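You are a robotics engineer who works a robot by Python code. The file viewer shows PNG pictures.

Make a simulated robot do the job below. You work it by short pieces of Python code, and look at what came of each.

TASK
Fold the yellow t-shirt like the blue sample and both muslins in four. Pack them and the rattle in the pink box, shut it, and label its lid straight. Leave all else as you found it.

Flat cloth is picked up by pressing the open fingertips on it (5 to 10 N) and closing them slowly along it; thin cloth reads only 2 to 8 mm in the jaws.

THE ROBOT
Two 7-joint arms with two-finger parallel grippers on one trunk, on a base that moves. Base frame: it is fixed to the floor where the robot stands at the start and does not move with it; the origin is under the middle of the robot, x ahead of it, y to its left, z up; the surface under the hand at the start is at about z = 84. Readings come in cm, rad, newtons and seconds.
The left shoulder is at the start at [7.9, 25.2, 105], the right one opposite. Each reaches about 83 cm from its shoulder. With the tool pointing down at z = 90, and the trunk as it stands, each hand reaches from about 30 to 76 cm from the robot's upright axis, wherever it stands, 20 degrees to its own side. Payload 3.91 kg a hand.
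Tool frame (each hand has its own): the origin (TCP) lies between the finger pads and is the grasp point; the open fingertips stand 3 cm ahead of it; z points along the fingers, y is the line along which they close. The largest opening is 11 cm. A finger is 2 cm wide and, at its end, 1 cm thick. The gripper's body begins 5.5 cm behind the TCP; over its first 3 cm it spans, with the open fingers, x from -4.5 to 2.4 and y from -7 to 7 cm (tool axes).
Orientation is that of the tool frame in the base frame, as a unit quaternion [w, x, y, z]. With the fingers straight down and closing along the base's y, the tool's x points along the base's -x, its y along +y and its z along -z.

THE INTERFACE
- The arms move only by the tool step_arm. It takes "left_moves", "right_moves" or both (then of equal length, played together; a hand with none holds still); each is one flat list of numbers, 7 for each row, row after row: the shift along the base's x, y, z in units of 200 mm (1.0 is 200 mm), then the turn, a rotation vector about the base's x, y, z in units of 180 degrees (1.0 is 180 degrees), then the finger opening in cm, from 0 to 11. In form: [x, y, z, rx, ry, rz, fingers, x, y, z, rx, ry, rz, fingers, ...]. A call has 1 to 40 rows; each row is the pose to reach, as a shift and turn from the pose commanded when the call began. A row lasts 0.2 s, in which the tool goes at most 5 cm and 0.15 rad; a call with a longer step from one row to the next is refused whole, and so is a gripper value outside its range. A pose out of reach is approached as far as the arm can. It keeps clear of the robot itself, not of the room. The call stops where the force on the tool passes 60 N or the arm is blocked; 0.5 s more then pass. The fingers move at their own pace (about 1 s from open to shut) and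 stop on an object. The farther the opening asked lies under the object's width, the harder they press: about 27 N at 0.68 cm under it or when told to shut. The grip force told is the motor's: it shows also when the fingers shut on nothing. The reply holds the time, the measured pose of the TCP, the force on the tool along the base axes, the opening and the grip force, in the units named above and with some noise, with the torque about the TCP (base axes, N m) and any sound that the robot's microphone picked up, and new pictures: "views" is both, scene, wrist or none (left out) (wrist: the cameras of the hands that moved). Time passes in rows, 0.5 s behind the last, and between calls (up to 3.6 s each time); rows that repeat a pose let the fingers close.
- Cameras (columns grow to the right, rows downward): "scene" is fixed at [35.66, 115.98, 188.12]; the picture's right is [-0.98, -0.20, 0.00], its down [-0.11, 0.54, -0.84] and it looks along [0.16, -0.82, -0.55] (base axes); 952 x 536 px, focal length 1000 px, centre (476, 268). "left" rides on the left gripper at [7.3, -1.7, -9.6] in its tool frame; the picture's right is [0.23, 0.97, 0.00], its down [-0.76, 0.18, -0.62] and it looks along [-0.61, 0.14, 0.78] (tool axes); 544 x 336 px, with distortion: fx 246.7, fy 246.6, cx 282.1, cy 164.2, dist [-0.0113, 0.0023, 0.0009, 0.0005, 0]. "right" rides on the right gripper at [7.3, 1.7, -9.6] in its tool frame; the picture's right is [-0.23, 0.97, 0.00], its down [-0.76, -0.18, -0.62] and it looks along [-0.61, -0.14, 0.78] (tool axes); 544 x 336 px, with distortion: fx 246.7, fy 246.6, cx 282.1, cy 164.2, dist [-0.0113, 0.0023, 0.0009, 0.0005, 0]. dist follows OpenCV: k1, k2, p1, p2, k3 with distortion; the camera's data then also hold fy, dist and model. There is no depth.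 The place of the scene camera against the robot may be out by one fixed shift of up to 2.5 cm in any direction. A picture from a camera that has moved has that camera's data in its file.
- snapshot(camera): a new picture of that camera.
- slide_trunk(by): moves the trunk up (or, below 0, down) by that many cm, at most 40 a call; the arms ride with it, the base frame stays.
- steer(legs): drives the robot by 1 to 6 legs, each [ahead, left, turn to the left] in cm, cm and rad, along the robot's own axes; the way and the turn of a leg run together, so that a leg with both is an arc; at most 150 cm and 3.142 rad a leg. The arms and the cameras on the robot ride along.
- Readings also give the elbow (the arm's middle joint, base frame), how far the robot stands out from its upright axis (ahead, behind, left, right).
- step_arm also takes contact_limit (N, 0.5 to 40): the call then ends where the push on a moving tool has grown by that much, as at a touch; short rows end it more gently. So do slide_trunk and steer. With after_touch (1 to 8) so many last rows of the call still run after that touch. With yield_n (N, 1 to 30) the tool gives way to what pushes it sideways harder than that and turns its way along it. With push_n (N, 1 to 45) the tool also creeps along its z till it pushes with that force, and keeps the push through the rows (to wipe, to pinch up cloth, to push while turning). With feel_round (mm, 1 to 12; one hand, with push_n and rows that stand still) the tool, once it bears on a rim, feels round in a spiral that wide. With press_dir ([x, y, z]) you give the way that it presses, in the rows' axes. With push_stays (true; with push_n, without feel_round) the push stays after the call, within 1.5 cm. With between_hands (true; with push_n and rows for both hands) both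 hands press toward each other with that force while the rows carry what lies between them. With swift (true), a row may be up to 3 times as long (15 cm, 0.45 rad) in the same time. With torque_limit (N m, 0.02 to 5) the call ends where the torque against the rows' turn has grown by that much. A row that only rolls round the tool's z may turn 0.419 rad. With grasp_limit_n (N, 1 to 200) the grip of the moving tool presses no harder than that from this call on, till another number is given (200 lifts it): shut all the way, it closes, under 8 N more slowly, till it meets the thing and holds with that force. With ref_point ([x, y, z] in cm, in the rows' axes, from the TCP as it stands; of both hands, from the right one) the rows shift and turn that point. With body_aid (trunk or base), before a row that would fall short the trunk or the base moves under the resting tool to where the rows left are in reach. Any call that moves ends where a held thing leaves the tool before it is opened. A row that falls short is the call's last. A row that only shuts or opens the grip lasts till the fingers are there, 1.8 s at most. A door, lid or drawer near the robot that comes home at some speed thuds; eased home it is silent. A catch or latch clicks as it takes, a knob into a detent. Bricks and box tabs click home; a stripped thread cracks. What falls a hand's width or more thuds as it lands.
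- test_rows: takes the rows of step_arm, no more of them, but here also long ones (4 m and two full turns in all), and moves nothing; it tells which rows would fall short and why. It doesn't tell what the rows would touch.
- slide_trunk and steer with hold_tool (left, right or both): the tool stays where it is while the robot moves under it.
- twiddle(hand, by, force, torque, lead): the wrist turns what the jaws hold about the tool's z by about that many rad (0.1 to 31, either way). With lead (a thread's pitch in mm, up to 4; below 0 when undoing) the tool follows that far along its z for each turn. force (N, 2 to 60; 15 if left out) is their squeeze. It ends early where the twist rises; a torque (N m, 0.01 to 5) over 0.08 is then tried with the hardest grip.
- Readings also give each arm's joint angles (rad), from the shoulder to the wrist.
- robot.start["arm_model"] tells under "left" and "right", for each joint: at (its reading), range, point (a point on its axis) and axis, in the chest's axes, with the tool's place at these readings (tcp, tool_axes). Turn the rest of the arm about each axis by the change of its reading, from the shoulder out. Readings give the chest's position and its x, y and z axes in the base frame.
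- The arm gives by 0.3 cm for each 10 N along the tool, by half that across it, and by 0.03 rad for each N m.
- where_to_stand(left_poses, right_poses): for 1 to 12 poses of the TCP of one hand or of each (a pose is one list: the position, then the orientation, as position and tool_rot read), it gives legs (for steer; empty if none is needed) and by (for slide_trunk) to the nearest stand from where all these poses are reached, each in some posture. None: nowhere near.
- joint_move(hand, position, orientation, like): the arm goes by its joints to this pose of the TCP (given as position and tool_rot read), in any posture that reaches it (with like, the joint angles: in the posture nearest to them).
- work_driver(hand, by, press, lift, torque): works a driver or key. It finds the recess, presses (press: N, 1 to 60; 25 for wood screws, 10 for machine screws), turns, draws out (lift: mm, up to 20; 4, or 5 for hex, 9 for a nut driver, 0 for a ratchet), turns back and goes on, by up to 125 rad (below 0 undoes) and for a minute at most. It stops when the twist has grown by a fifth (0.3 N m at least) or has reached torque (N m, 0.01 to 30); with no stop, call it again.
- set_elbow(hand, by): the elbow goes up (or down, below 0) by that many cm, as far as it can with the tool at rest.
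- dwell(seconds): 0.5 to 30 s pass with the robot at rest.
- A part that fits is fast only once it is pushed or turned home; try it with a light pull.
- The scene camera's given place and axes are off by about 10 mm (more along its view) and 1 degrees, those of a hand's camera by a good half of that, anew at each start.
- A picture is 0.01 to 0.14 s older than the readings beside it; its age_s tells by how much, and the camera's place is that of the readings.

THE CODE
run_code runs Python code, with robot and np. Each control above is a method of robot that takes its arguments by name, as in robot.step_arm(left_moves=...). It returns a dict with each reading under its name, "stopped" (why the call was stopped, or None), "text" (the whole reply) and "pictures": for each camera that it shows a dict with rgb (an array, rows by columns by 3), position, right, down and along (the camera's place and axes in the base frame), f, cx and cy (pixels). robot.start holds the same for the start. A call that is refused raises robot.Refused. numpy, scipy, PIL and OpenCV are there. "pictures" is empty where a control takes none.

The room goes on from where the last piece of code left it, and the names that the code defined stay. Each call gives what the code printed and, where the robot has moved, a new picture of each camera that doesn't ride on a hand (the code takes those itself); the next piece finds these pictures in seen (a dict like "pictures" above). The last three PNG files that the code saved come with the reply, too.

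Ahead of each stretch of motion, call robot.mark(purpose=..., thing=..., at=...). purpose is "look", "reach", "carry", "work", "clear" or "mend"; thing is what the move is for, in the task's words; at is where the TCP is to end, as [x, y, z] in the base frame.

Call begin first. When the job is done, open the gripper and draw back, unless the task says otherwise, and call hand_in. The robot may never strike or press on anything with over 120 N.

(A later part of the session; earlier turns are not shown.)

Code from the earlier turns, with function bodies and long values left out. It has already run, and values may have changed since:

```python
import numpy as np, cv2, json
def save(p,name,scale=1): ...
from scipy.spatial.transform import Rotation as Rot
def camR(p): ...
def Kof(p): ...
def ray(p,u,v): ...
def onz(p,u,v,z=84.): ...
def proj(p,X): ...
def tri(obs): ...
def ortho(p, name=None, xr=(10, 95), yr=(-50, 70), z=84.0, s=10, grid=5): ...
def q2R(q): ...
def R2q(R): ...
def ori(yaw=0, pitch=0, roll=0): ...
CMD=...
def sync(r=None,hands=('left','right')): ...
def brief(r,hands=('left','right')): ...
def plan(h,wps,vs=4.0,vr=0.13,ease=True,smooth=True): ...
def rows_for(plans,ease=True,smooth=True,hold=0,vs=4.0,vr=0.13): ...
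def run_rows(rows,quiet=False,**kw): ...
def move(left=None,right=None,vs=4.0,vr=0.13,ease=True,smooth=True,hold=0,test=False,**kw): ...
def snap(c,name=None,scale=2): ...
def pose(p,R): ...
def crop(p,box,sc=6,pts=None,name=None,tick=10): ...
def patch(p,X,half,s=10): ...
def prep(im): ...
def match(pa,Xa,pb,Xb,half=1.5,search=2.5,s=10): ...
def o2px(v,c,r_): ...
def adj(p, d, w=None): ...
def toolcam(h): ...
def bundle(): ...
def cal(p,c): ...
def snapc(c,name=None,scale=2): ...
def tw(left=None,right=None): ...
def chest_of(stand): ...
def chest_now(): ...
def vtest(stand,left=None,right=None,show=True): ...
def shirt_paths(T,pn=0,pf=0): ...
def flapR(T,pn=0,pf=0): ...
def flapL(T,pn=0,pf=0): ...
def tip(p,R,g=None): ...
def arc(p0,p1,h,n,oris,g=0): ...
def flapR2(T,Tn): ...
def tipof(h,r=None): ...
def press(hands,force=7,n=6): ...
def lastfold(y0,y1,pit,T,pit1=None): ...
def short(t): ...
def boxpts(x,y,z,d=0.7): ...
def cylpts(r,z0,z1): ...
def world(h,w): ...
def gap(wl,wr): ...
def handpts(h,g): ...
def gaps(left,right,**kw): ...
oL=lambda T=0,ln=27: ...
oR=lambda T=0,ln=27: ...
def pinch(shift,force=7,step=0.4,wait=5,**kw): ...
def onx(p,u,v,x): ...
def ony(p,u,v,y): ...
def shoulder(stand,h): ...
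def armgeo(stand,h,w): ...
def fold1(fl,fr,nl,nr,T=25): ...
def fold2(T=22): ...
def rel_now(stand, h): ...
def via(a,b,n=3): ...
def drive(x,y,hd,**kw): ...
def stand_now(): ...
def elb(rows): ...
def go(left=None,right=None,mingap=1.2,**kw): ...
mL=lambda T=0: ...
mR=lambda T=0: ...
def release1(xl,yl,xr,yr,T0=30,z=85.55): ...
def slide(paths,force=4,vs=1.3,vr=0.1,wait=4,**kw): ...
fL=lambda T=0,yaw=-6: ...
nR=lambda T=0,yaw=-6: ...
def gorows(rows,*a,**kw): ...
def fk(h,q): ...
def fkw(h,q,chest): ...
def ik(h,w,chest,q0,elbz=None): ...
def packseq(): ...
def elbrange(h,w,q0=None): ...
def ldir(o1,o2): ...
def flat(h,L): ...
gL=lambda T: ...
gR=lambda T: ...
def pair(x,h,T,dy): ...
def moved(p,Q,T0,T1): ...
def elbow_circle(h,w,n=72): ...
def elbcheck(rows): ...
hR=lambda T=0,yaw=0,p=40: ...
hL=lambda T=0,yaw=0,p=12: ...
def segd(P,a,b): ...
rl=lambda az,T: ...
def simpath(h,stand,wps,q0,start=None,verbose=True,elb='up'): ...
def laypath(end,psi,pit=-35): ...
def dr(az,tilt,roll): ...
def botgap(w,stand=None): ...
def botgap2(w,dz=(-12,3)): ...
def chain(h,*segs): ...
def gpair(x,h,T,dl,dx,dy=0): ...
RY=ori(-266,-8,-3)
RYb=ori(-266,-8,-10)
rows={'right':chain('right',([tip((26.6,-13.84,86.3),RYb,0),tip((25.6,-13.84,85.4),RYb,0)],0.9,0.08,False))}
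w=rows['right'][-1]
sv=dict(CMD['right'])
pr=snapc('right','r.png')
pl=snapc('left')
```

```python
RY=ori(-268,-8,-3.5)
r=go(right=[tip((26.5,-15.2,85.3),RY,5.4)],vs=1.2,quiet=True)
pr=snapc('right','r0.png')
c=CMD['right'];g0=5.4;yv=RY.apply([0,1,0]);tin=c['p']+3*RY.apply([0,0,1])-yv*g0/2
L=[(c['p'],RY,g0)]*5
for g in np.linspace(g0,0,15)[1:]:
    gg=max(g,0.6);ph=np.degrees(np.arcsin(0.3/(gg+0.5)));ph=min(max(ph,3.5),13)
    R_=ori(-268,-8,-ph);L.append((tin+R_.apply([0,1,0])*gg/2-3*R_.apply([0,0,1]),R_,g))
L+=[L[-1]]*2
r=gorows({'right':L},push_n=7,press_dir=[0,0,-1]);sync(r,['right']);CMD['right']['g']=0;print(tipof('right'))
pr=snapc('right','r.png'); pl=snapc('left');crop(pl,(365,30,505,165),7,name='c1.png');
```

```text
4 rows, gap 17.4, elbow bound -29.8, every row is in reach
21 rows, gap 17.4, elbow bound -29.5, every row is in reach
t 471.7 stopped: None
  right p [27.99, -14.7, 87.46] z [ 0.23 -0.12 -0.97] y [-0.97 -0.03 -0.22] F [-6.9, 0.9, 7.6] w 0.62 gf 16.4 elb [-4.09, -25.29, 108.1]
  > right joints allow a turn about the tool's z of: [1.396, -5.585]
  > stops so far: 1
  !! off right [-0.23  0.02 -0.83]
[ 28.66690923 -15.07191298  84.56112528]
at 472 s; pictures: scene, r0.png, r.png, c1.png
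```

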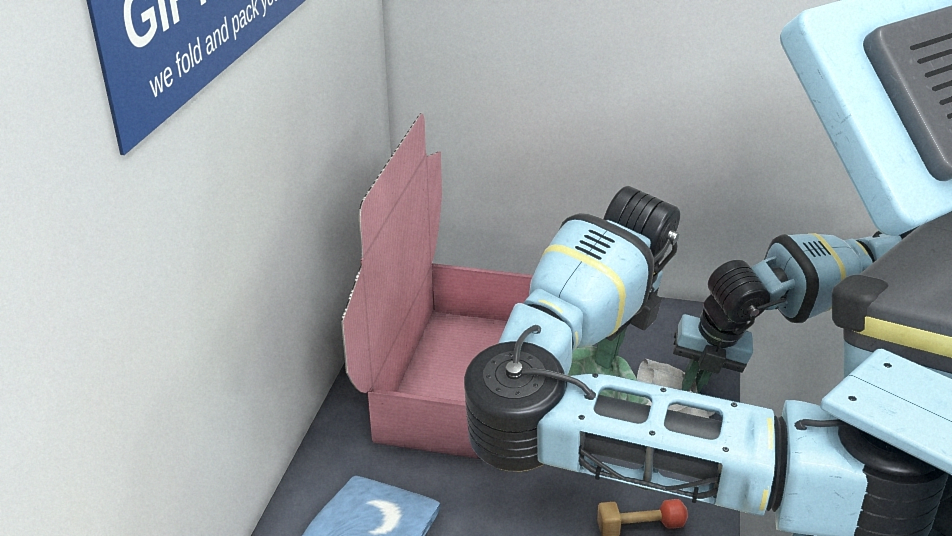

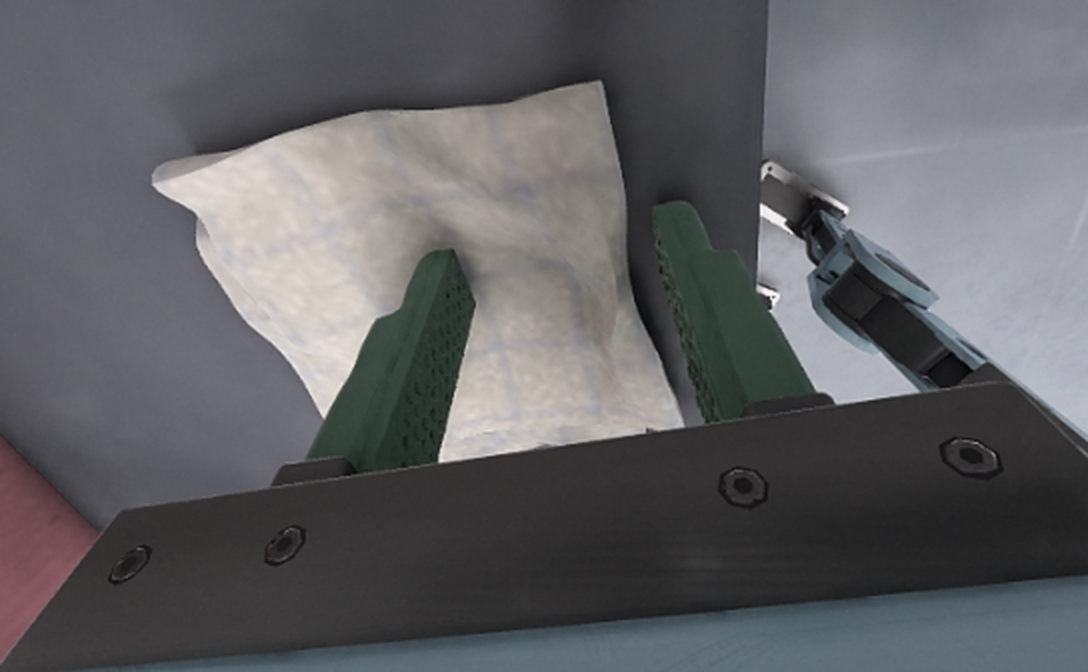

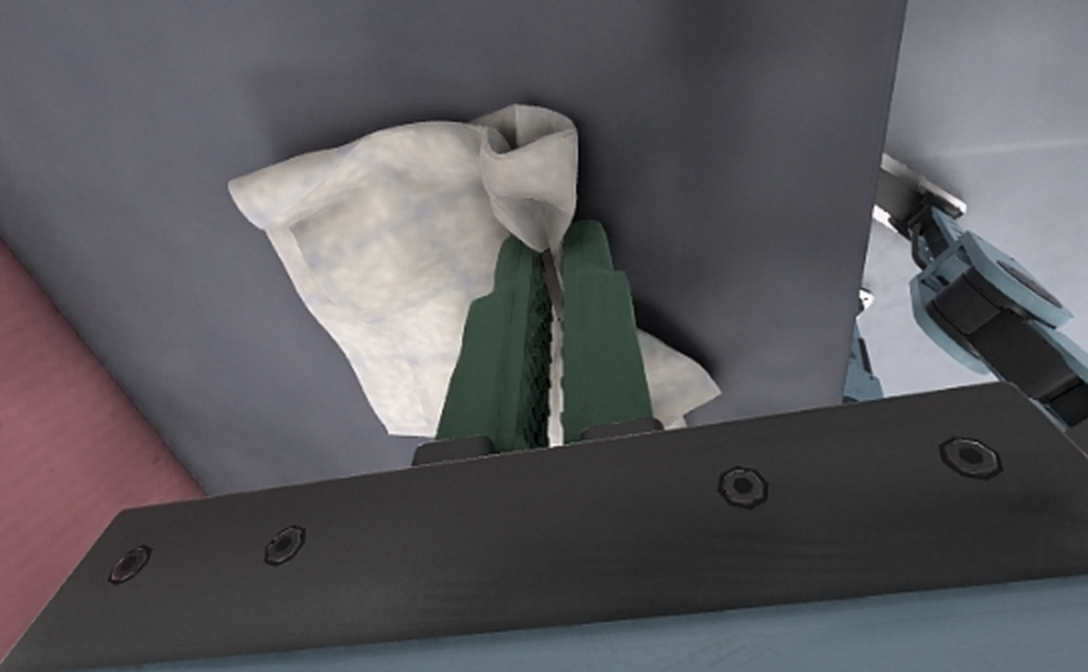

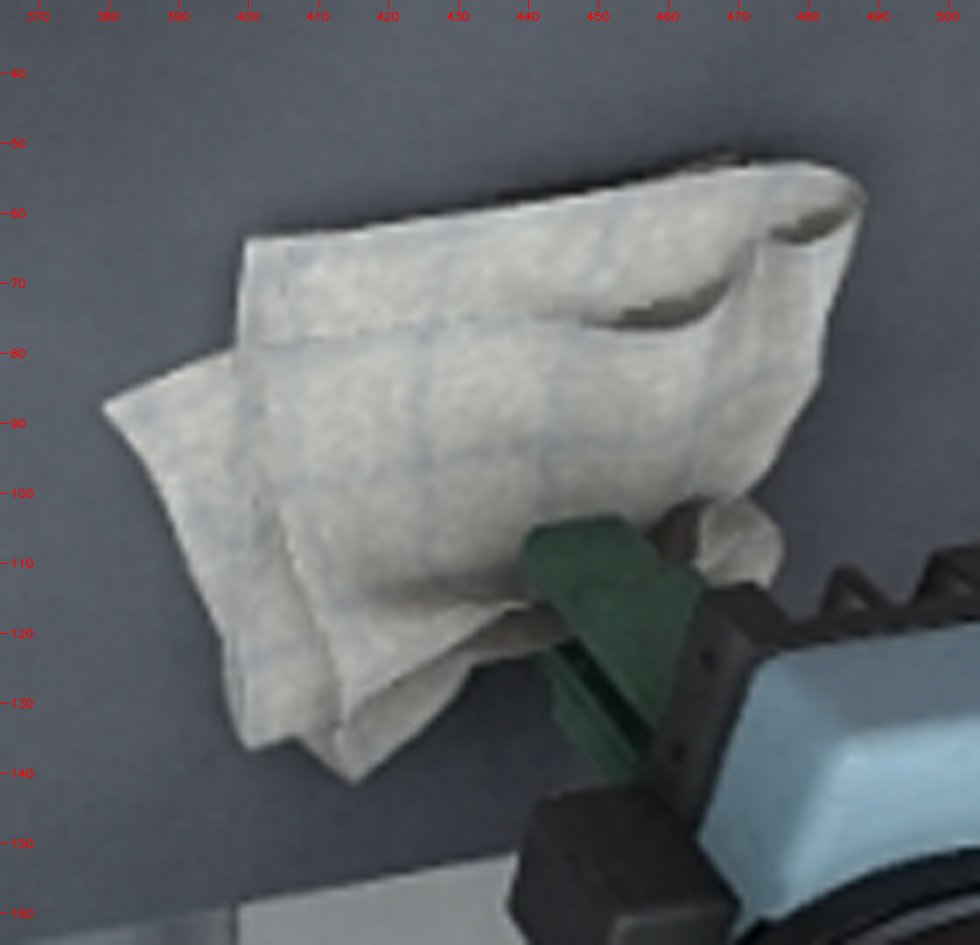

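```python
robot.mark(purpose='carry',thing='grey muslin',at=[30.4,-5.7,111])
r=go(right=[tip((29.4,-15.07,89.2),ori(-268,-8,-10),0)],vs=1.0)
pr=snapc('right','r.png'); pl=snapc('left');crop(pl,(365,30,505,165),7,name='c1.png');
```

```text
6 rows, gap 16.7, elbow bound -29.5, every row is in reach
t 473.2 stopped: None
  right p [29.12, -14.67, 91.94] z [ 0.18 -0.14 -0.97] y [-0.98 -0.04 -0.18] F [-0.4, 0.0, -0.1] w 0.6 gf 15.9 elb [-2.1, -25.5, 109.82]
  > right joints allow a turn about the tool's z of: [1.396, -5.411]
  > stops so far: 1
at 473 s; pictures: scene, r.png, c1.png
```

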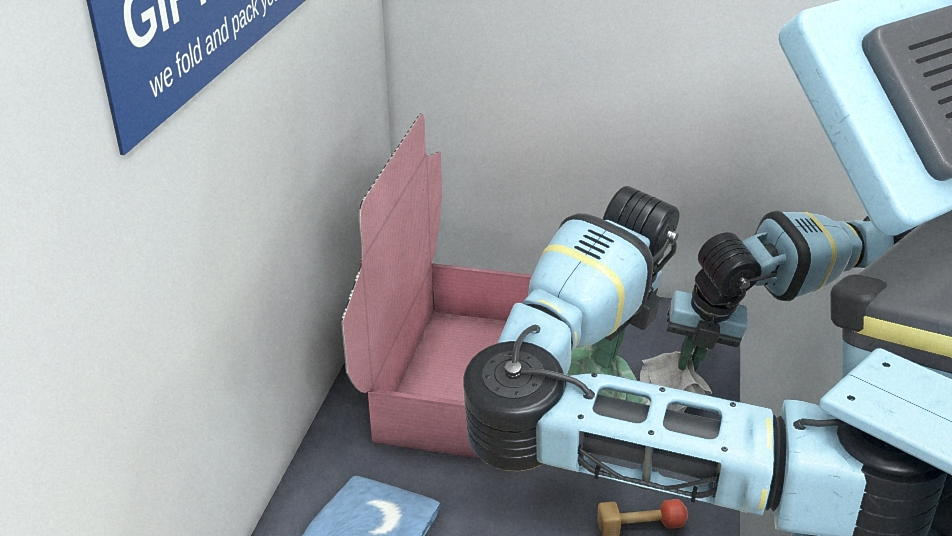

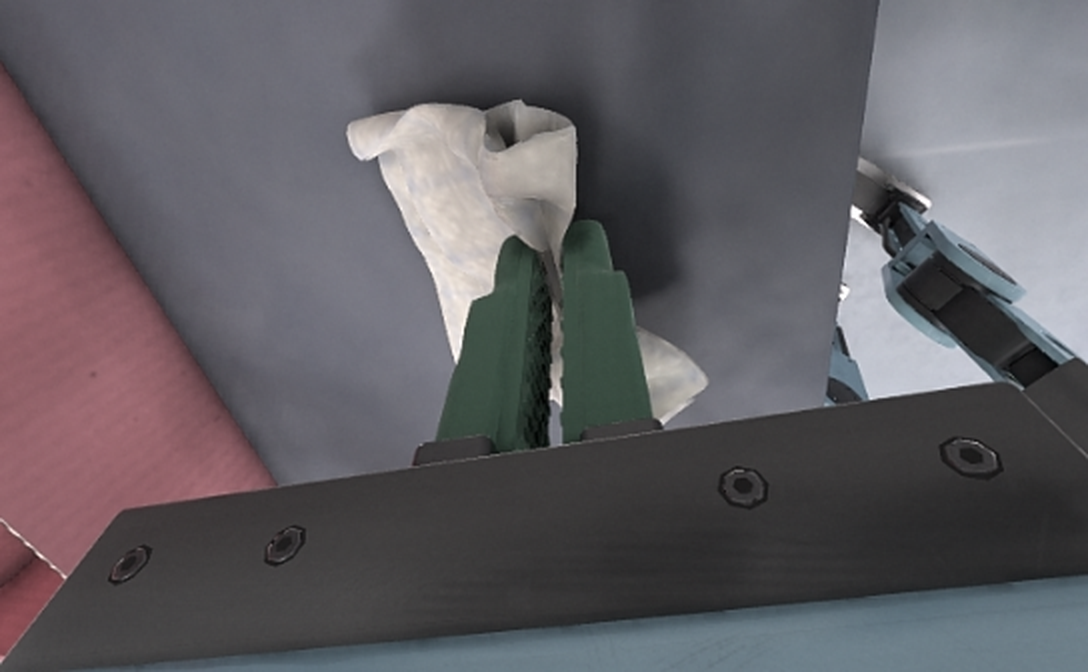

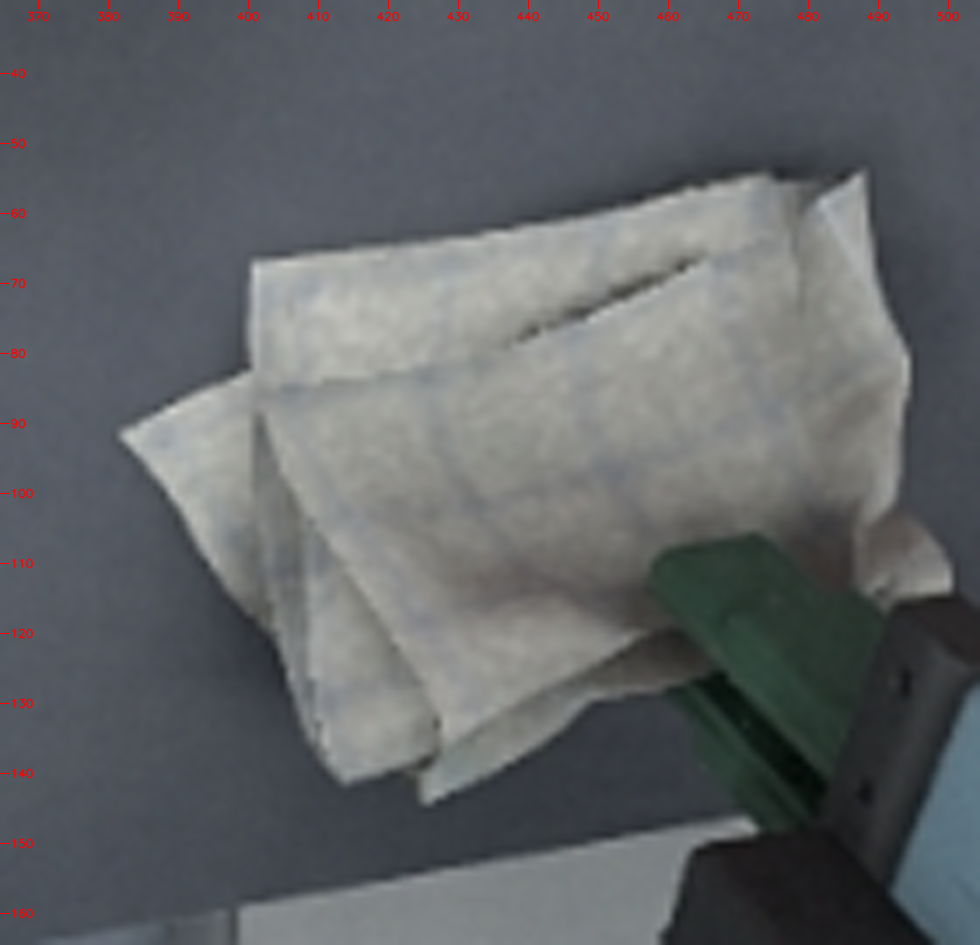

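```python
WR=[tip((31,-14.6,95),ori(-264,-8,-5),0),tip((31,-10,102),ori(-235,-8,0),0),tip((30.4,-5.7,107),ori(-206,-8,0),0)]
r=go(right=WR,vs=2.5,vr=0.13)
pr=snapc('right','r.png');ps=snapc('scene','s.png')
x0,y0,h0,z0=stand_now();el=np.array(r['right_elbow']) if 'right_elbow' in r else None
print([k for k in r if 'elb' in k],stand_now())
for f in(0,0.5,1):
    Q=Rot.from_euler('z',f*(-10-h0),degrees=True);b=np.array([x0+f*(5-x0),y0+f*(10-y0),0])
    print([np.round(b+Q.apply(np.array(v)-[x0,y0,0])) for v in(r[[k for k in r if 'elb' in k and 'right' in k][0]],tipof('right'),tipof('left'))])
```

```text
12 rows, gap 8.2, elbow bound -29.4, every row is in reach
t 476.0 stopped: None
  right p [30.27, -5.51, 109.76] z [ 0.13 -0.06 -0.99] y [-0.44 -0.9  -0.  ] F [-0.4, -0.3, -0.2] w 0.53 gf 26.8 elb [5.8, -24.98, 121.91]
  > right joints allow a turn about the tool's z of: [1.745, -4.189]
  > stops so far: 1
['left_elbow', 'right_elbow'] (-0.24, 24.23, np.float64(-34.09098881028398), 124.61)
[array([  6., -25., 122.]), array([ 31.,  -6., 107.]), array([ 41.,  10., 108.])]
[array([ 19., -30., 122.]), array([ 39.,  -6., 107.]), array([ 46.,  12., 108.])]
[array([ 31., -32., 122.]), array([ 45.,  -5., 107.]), array([ 48.,  14., 108.])]
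at 477 s; pictures: scene, r.png, s.png
```

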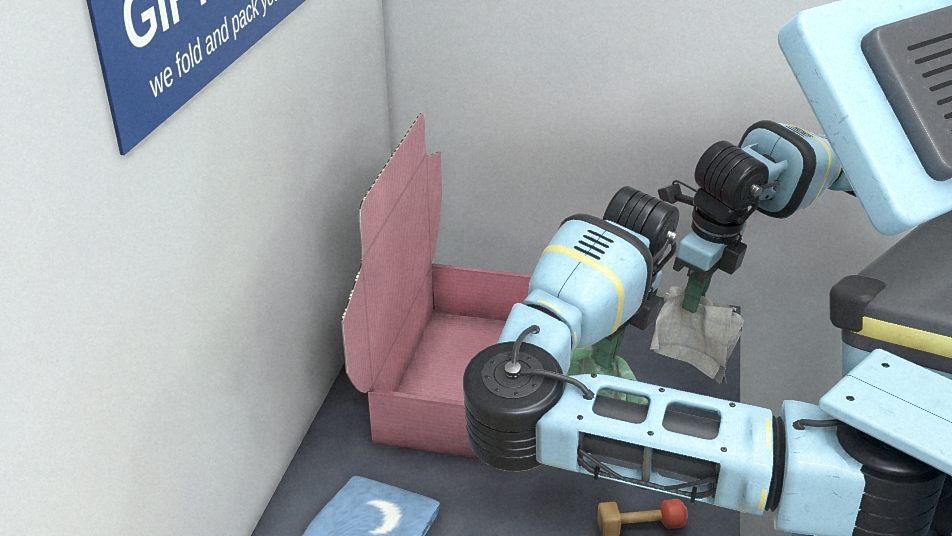

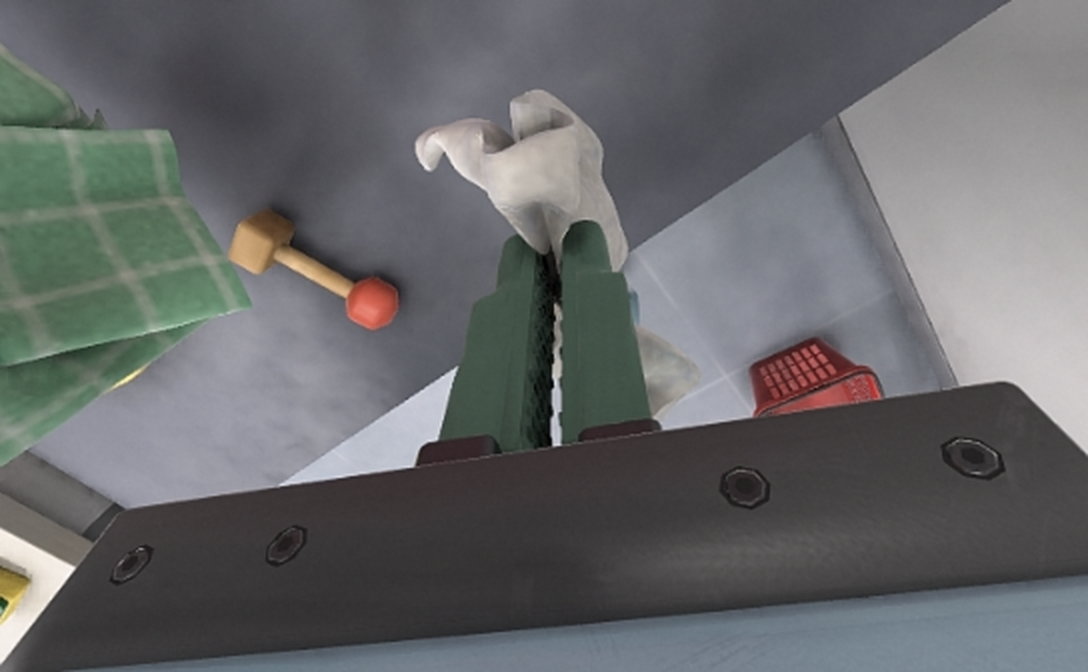

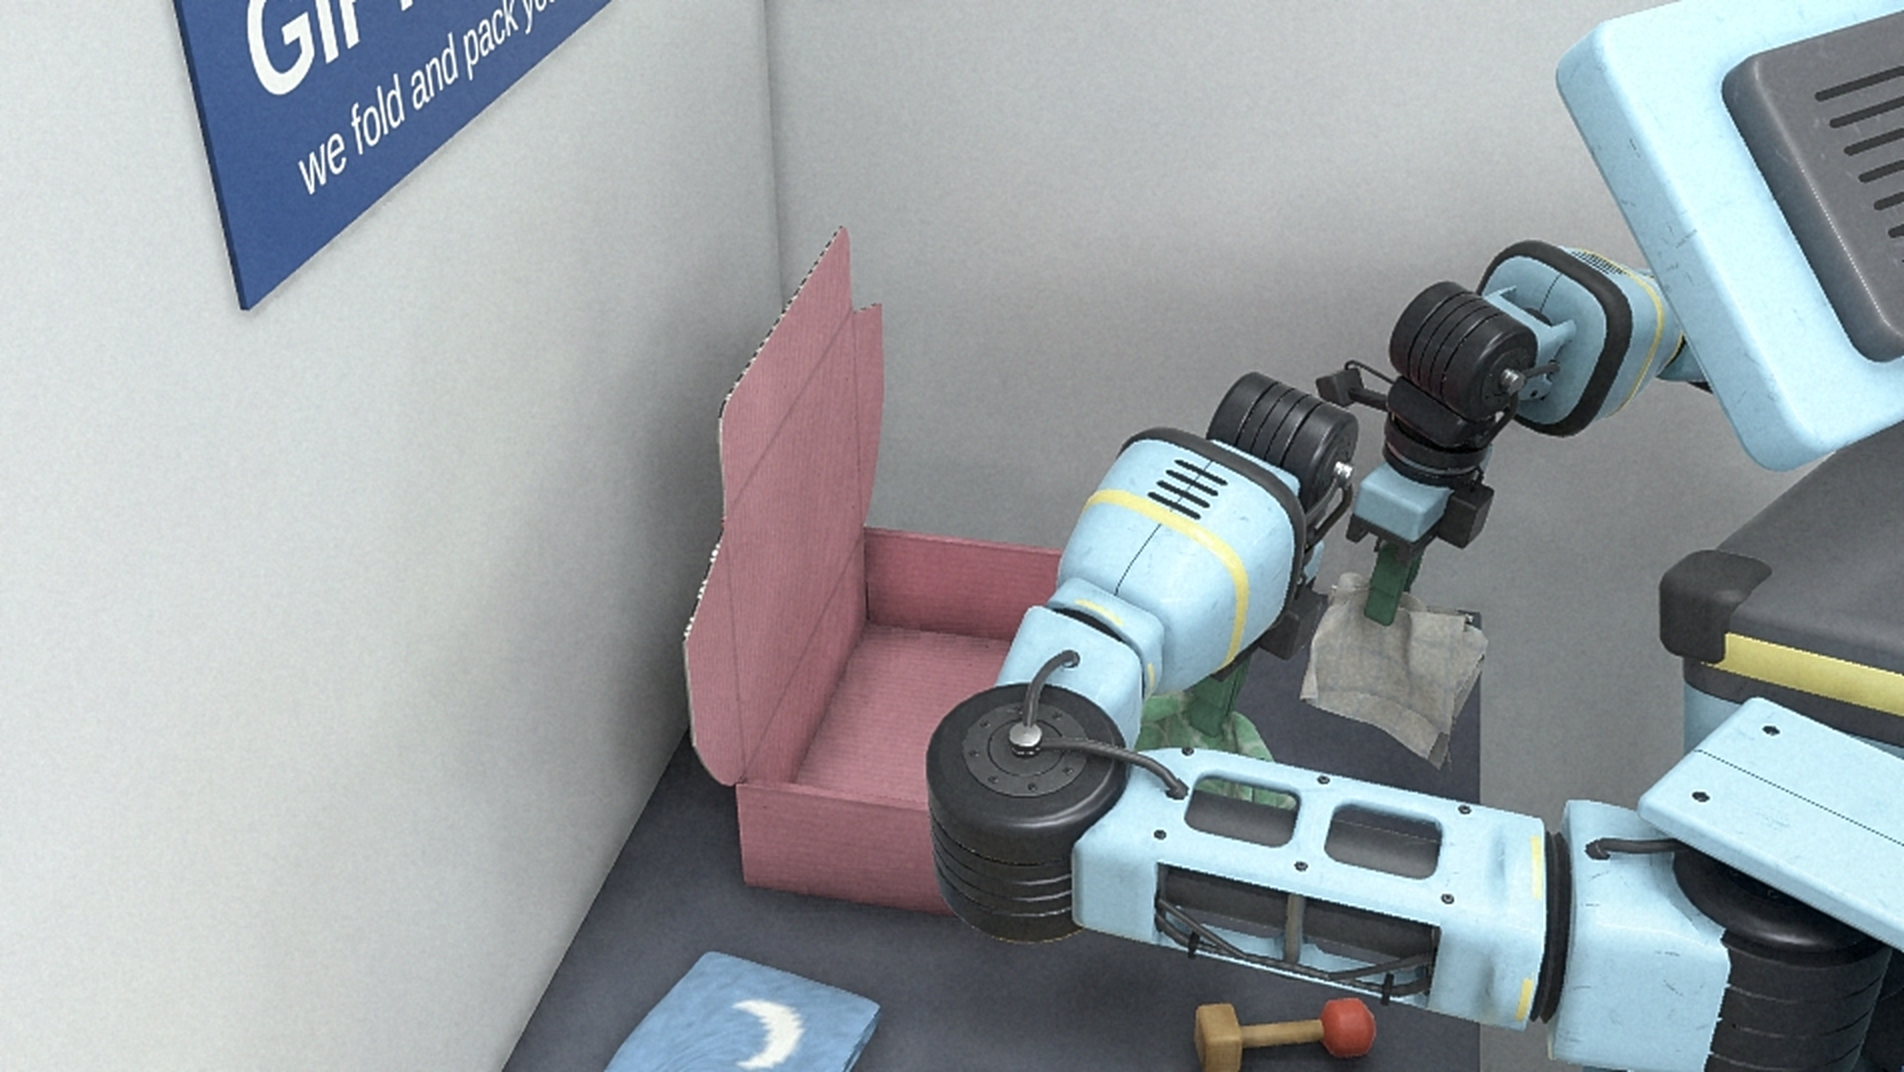

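```python
FL=84.55
def boxpt(u,v,z): 
    return np.array([63.9,-11.75,0])+Rot.from_euler('z',-1.8,degrees=True).apply([u,v,0])+[0,0,z]
def bw(hand,u,v,h,T,pit=-8,g=0): return tip(boxpt(u,v,FL+h),ori((178.2 if hand=='left' else -181.8),pit,-T),g)   # T>0: fingers toward +y
GP=[bw('right',-1,v,h,T) for v,h,T in[(7,21,15),(6.5,12,33),(2.7,7.5,33),(-1.3,3.8,30),(-4,2.3,22),(-6.3,1.9,15)]]
GN=[bw('left',-0.5,v,h,T) for v,h,T in[(-1,22,-15),(-1.5,13,-33),(1.4,8.3,-33),(4.2,4.3,-27),(6.2,2.4,-17),(7.3,1.9,-10)]]
for st in[(5,10,-10,124.6),(6,11,-12,124.6),(6,11,-12,119.5)]:
    vtest(st,right=[tip((45,-5,107),ori(-182,-8,0),0)]+GP);vtest(st,left=[tip((48,14,108),ori(178,-8,0),0)]+GN)
    print([np.round(armgeo(st,'right',w),1).tolist() for w in GP],[round(armgeo(st,'left',w)[0],1) for w in GN])
```

```text
(5, 10, -10, 124.6) every row is in reach
(5, 10, -10, 124.6) every row is in reach
[[55.6, -28.8], [55.9, -32.2], [56.9, -33.2], [58.0, -33.6], [58.0, -33.6], [57.9, -33.6]] [np.float64(62.7), np.float64(59.7), np.float64(58.9), np.float64(59.2), np.float64(60.1), np.float64(60.9)]
(6, 11, -12, 124.6) every row is in reach
(6, 11, -12, 124.6) every row is in reach
[[55.4, -28.5], [55.8, -31.8], [56.9, -32.7], [58.0, -33.0], [58.1, -33.0], [57.9, -33.0]] [np.float64(61.8), np.float64(58.6), np.float64(57.8), np.float64(58.1), np.float64(59.0), np.float64(59.8)]
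(6, 11, -12, 119.5) every row is in reach
(6, 11, -12, 119.5) every row is in reach
[[54.8, -29.1], [54.0, -33.3], [54.7, -34.7], [55.6, -35.4], [55.6, -35.4], [55.5, -35.4]] [np.float64(61.3), np.float64(57.1), np.float64(55.9), np.float64(55.9), np.float64(56.8), np.float64(57.6)]
at 477 s; pictures: scene
```

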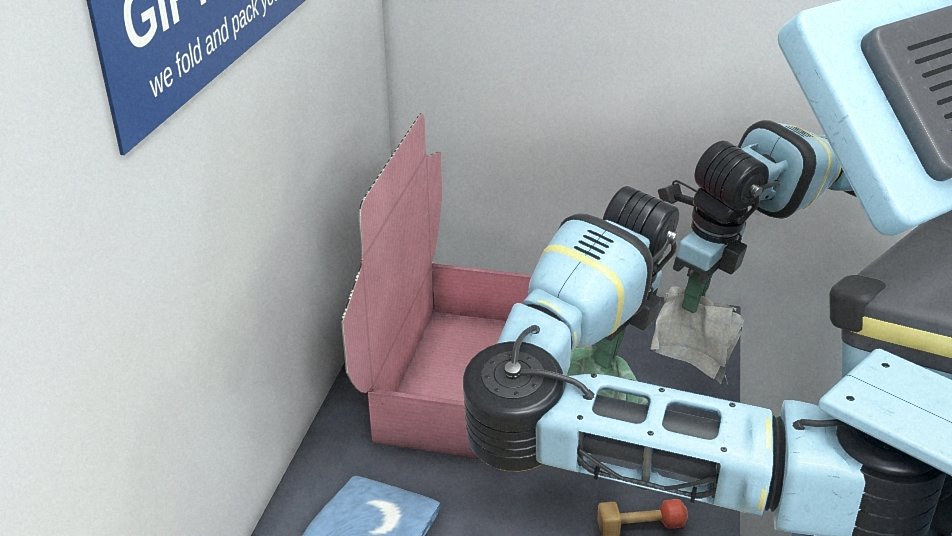

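```python
robot.mark(purpose='carry',thing='both muslins',at=[45,-5,110])
r=drive(5.5,11,-12)
ps=snapc('scene','s.png'); pr=snapc('right','r.png'); pl=snapc('left','l.png');print(tipof('left'),tipof('right'))
```

```text
t 478.6 stopped: None
  left p [48.4, 13.87, 110.82] z [ 0.14 -0.01 -0.99] y [-0.07 -1.    0.01] F [-0.6, 0.1, -0.4] w 0.25 gf 27.0 elb [44.51, 44.6, 124.49]
  right p [44.88, -5.13, 109.71] z [ 0.14 -0.01 -0.99] y [-0.07 -1.   -0.  ] F [-0.2, -0.1, -0.2] w 0.53 gf 27.2 elb [29.61, -32.4, 121.8]
  > stops so far: 1
[5.55, 10.92, -0.215] [51.0, 28.0, 48.0, 44.0]
[ 48.81774039  13.82623101 107.84954932] [ 45.3103842   -5.15023227 106.7411012 ]
at 480 s; pictures: scene, s.png, r.png, l.png
```

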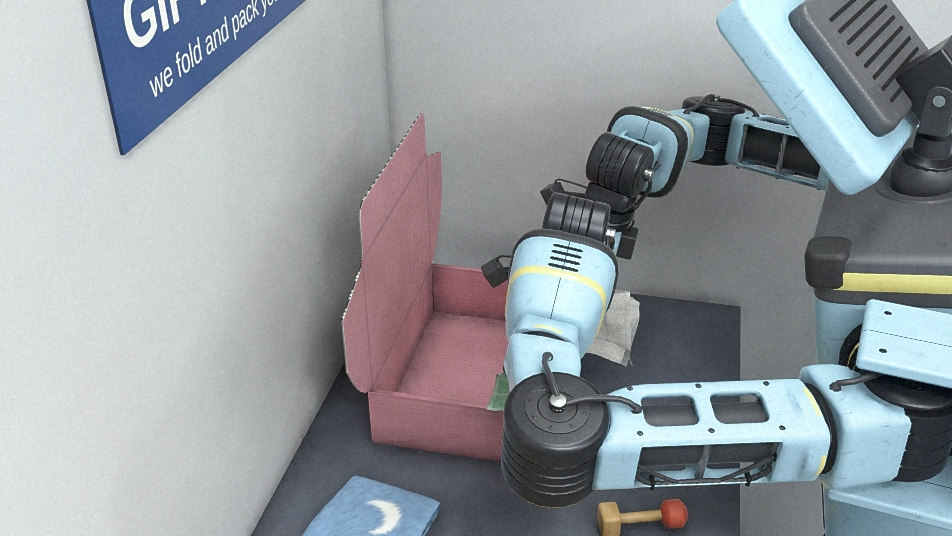

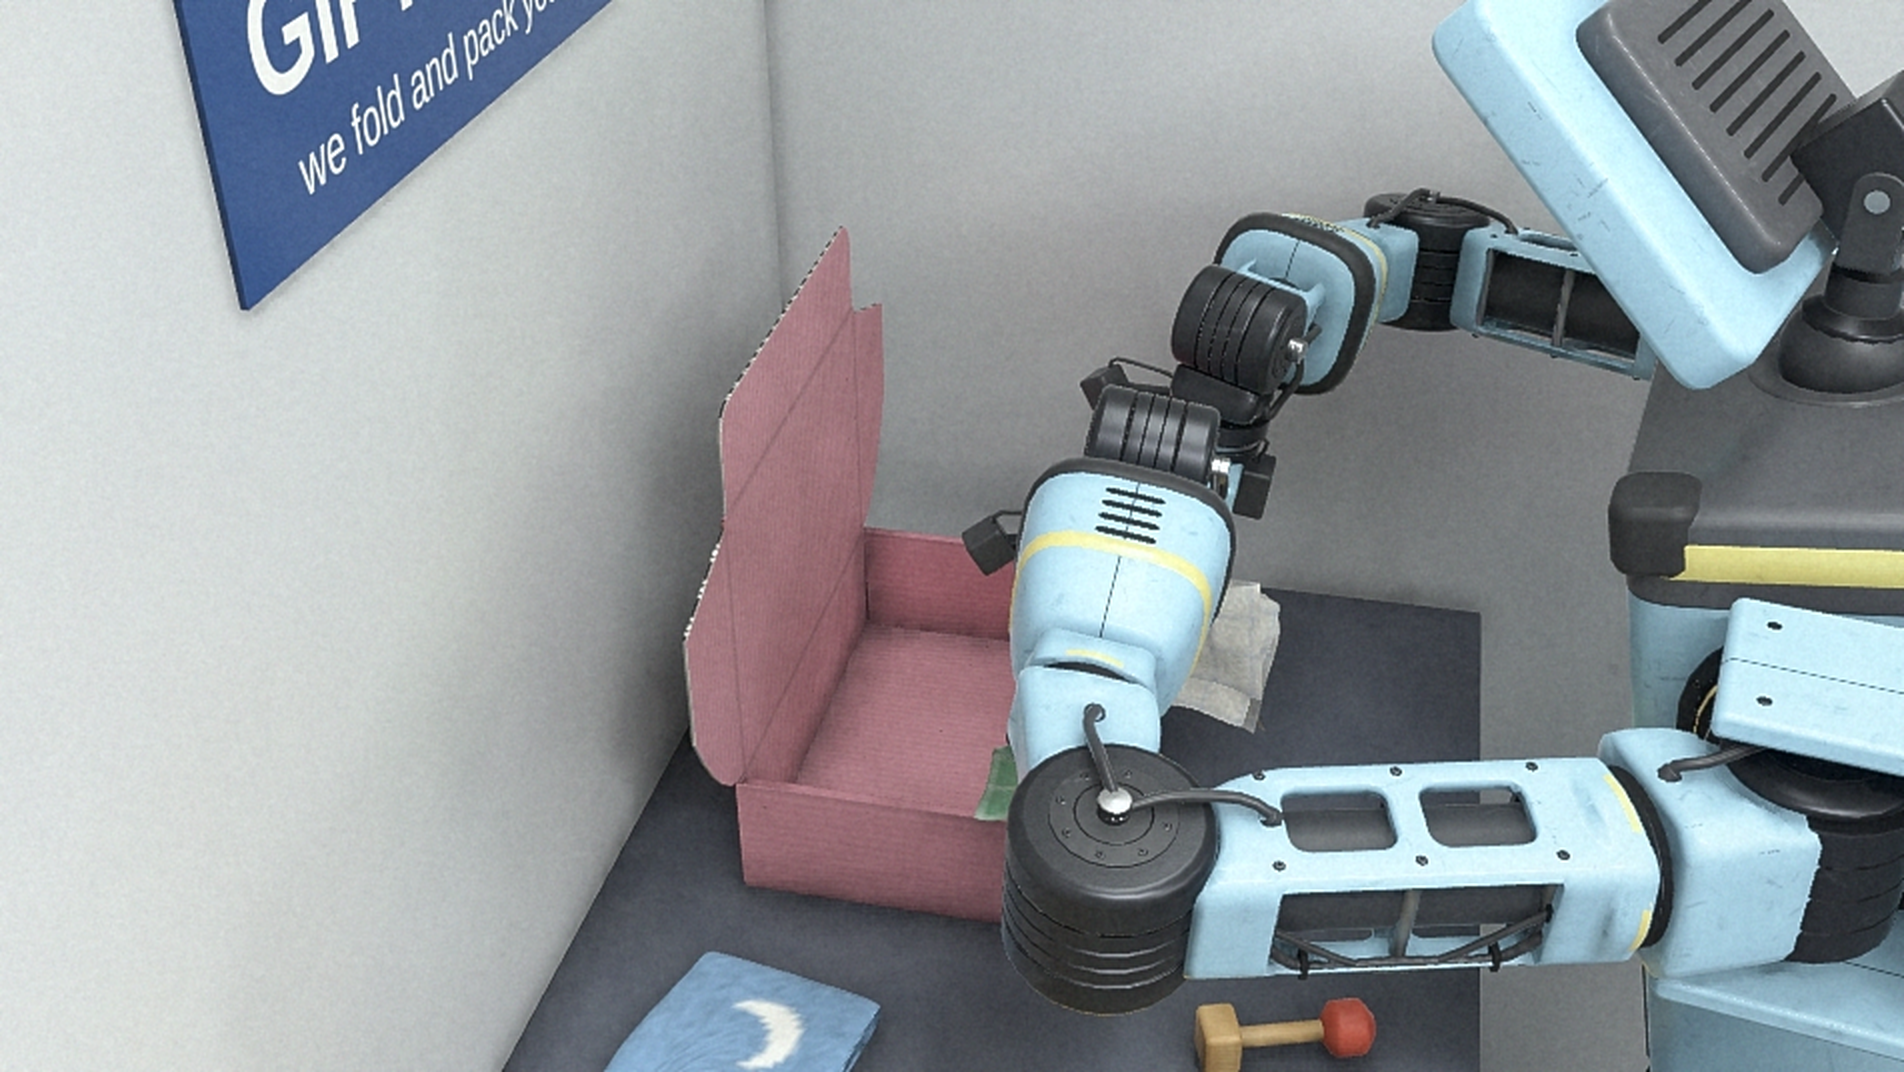

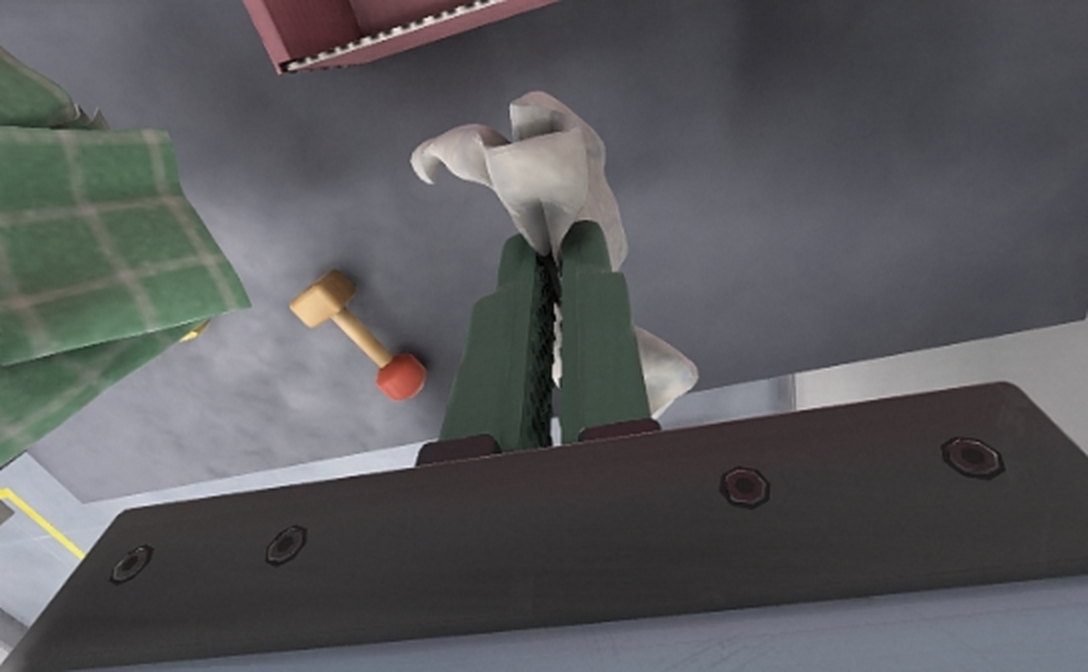

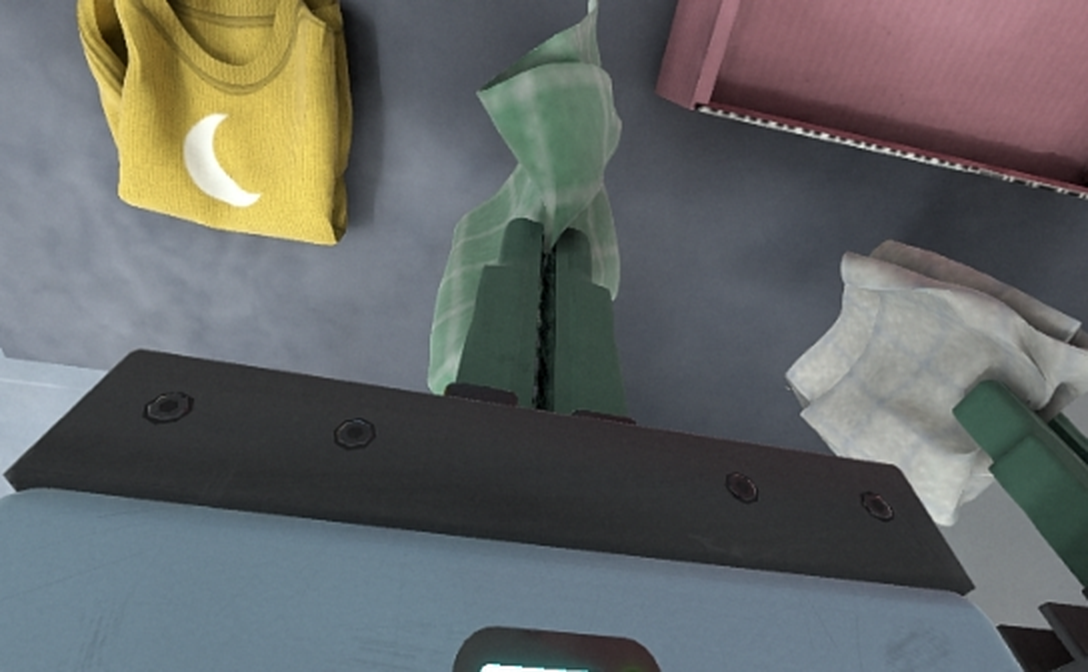

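```python
print(np.round(onz(pr,139.5,36,94.2),1),np.round(onz(pl,347,54,94.2),1),np.round(onz(pl,543,98,94.2),1))
def boxgap(h,w):
    P=world(h,w);wr=w[0]-19*w[1].apply([0,0,1])
    L=Rot.from_euler('z',1.8,degrees=True).apply(P-[63.9,-11.75,0]);u,v,z=L.T
    dz=np.maximum(z-94.3,0);o=[]
    o.append(np.hypot(np.hypot(np.abs(u+11.1),np.maximum(np.abs(v)-18,0)),dz).min())   # front
    o.append(np.hypot(np.hypot(np.maximum(np.abs(v-17.5)-0.55,0),np.maximum(np.abs(u)-11.2,0)),dz).min()) # left
    o.append(np.hypot(np.hypot(np.maximum(np.abs(v+17.5)-0.55,0),np.maximum(np.abs(u)-11.2,0)),dz).min()) # right
    o.append((11.0-u).min())
    return np.array(o)
WR=[tip((56,-4.8,107),ori(-182,-8,-6),0)]+GP
rows={'right':chain('right',(WR[:2],3,0.1,False),(WR[2:],1.6,0.09,False))};rows['right']+=[rows['right'][-1]]
print(np.round(np.min([boxgap('right',w) for w in rows['right']],0),1));elbcheck(rows);gorows(rows,dry=True)
```

```text
[53.2  6.9 94.2] [52.5  6.2 94.2] [ 51.8 -18.5  94.2]
[4.2 9.9 2.8 3.8]
right 
  0: low 104 up 148 j5 -0.64 j6 0.68 j7 0.76 e0.0 d44
  3: low 108 up 143 j5 -0.48 j6 0.82 j7 0.48 e0.0 d53
  6: low 111 up 136 j5 -0.28 j6 0.87 j7 0.23 e0.0 d58
  9: low 108 up 133 j5 -0.12 j6 0.78 j7 0.04 e0.0 d58
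  13: low 106 up 128 j5 -0.00 j6 0.77 j7 -0.16 e0.0 d59
  16: low 105 up 125 j5 -0.03 j6 0.80 j7 -0.22 e0.0 d60
  19: low 105 up 123 j5 -0.18 j6 0.80 j7 -0.18 e0.0 d61
  22: low 105 up 124 j5 -0.42 j6 0.78 j7 -0.02 e0.0 d61
23 rows, gap 8.2, elbow bound -33.3, every row is in reach
NOT MOVED
at 480 s; pictures: scene
```

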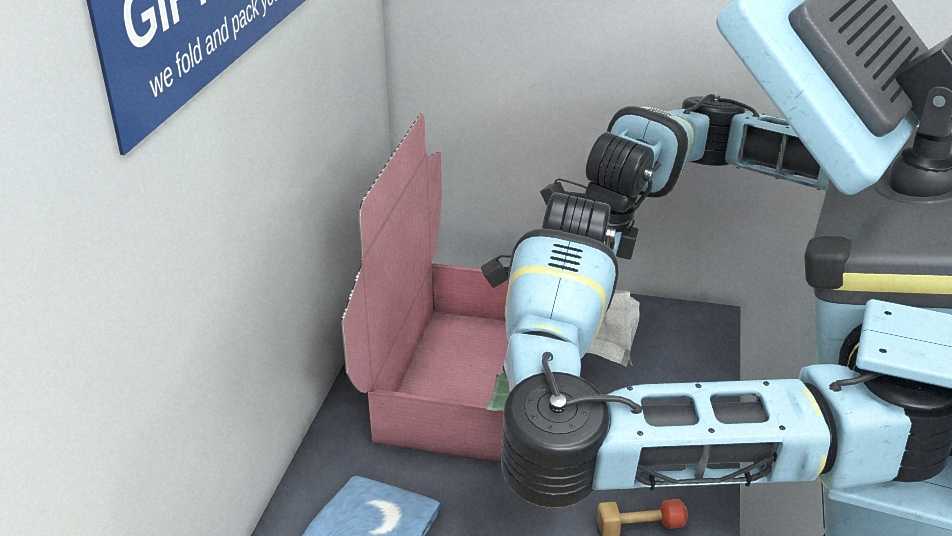

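```python
GP=[bw('right',-0.3,v,h,T) for v,h,T in[(7.5,22,15),(7.8,13.5,33),(3.7,8.5,33),(-0.8,4.3,31),(-4.2,2.5,24),(-6.8,2.0,17)]]
WR=[tip((56,-4.8,107.5),ori(-182,-8,-6),0)]+GP
rows={'right':chain('right',(WR[:2],3,0.1,False),(WR[2:],1.6,0.09,False))};rows['right']+=[rows['right'][-1]]
print(np.round(np.min([boxgap('right',w) for w in rows['right']],0),1))
robot.mark(purpose='carry',thing='grey muslin',at=[float(v) for v in GP[-1][0]])
r=gorows(rows)
ps=snapc('scene'); pr=snapc('right','r.png');crop(ps,(360,230,580,470),4,name='s.png');print(tipof('right'))
ortho(pr,'o.png',xr=(52,76),yr=(-30,6),z=85.2,s=26,grid=2);
```

```text
[4.9 9.1 1.9 3.1]
25 rows, gap 8.2, elbow bound -33.4, every row is in reach
t 485.8 stopped: None
  right p [62.92, -19.35, 89.35] z [ 0.15  0.28 -0.95] y [-0.03 -0.96 -0.29] F [-0.3, 0.1, -0.2] w 0.5 gf 26.7 elb [29.89, -28.11, 112.71]
  > right joints allow a turn about the tool's z of: [2.793, -3.142]
  > stops so far: 1
[ 63.36180973 -18.50836257  86.50457374]
at 486 s; pictures: scene, r.png, s.png, o.png
```

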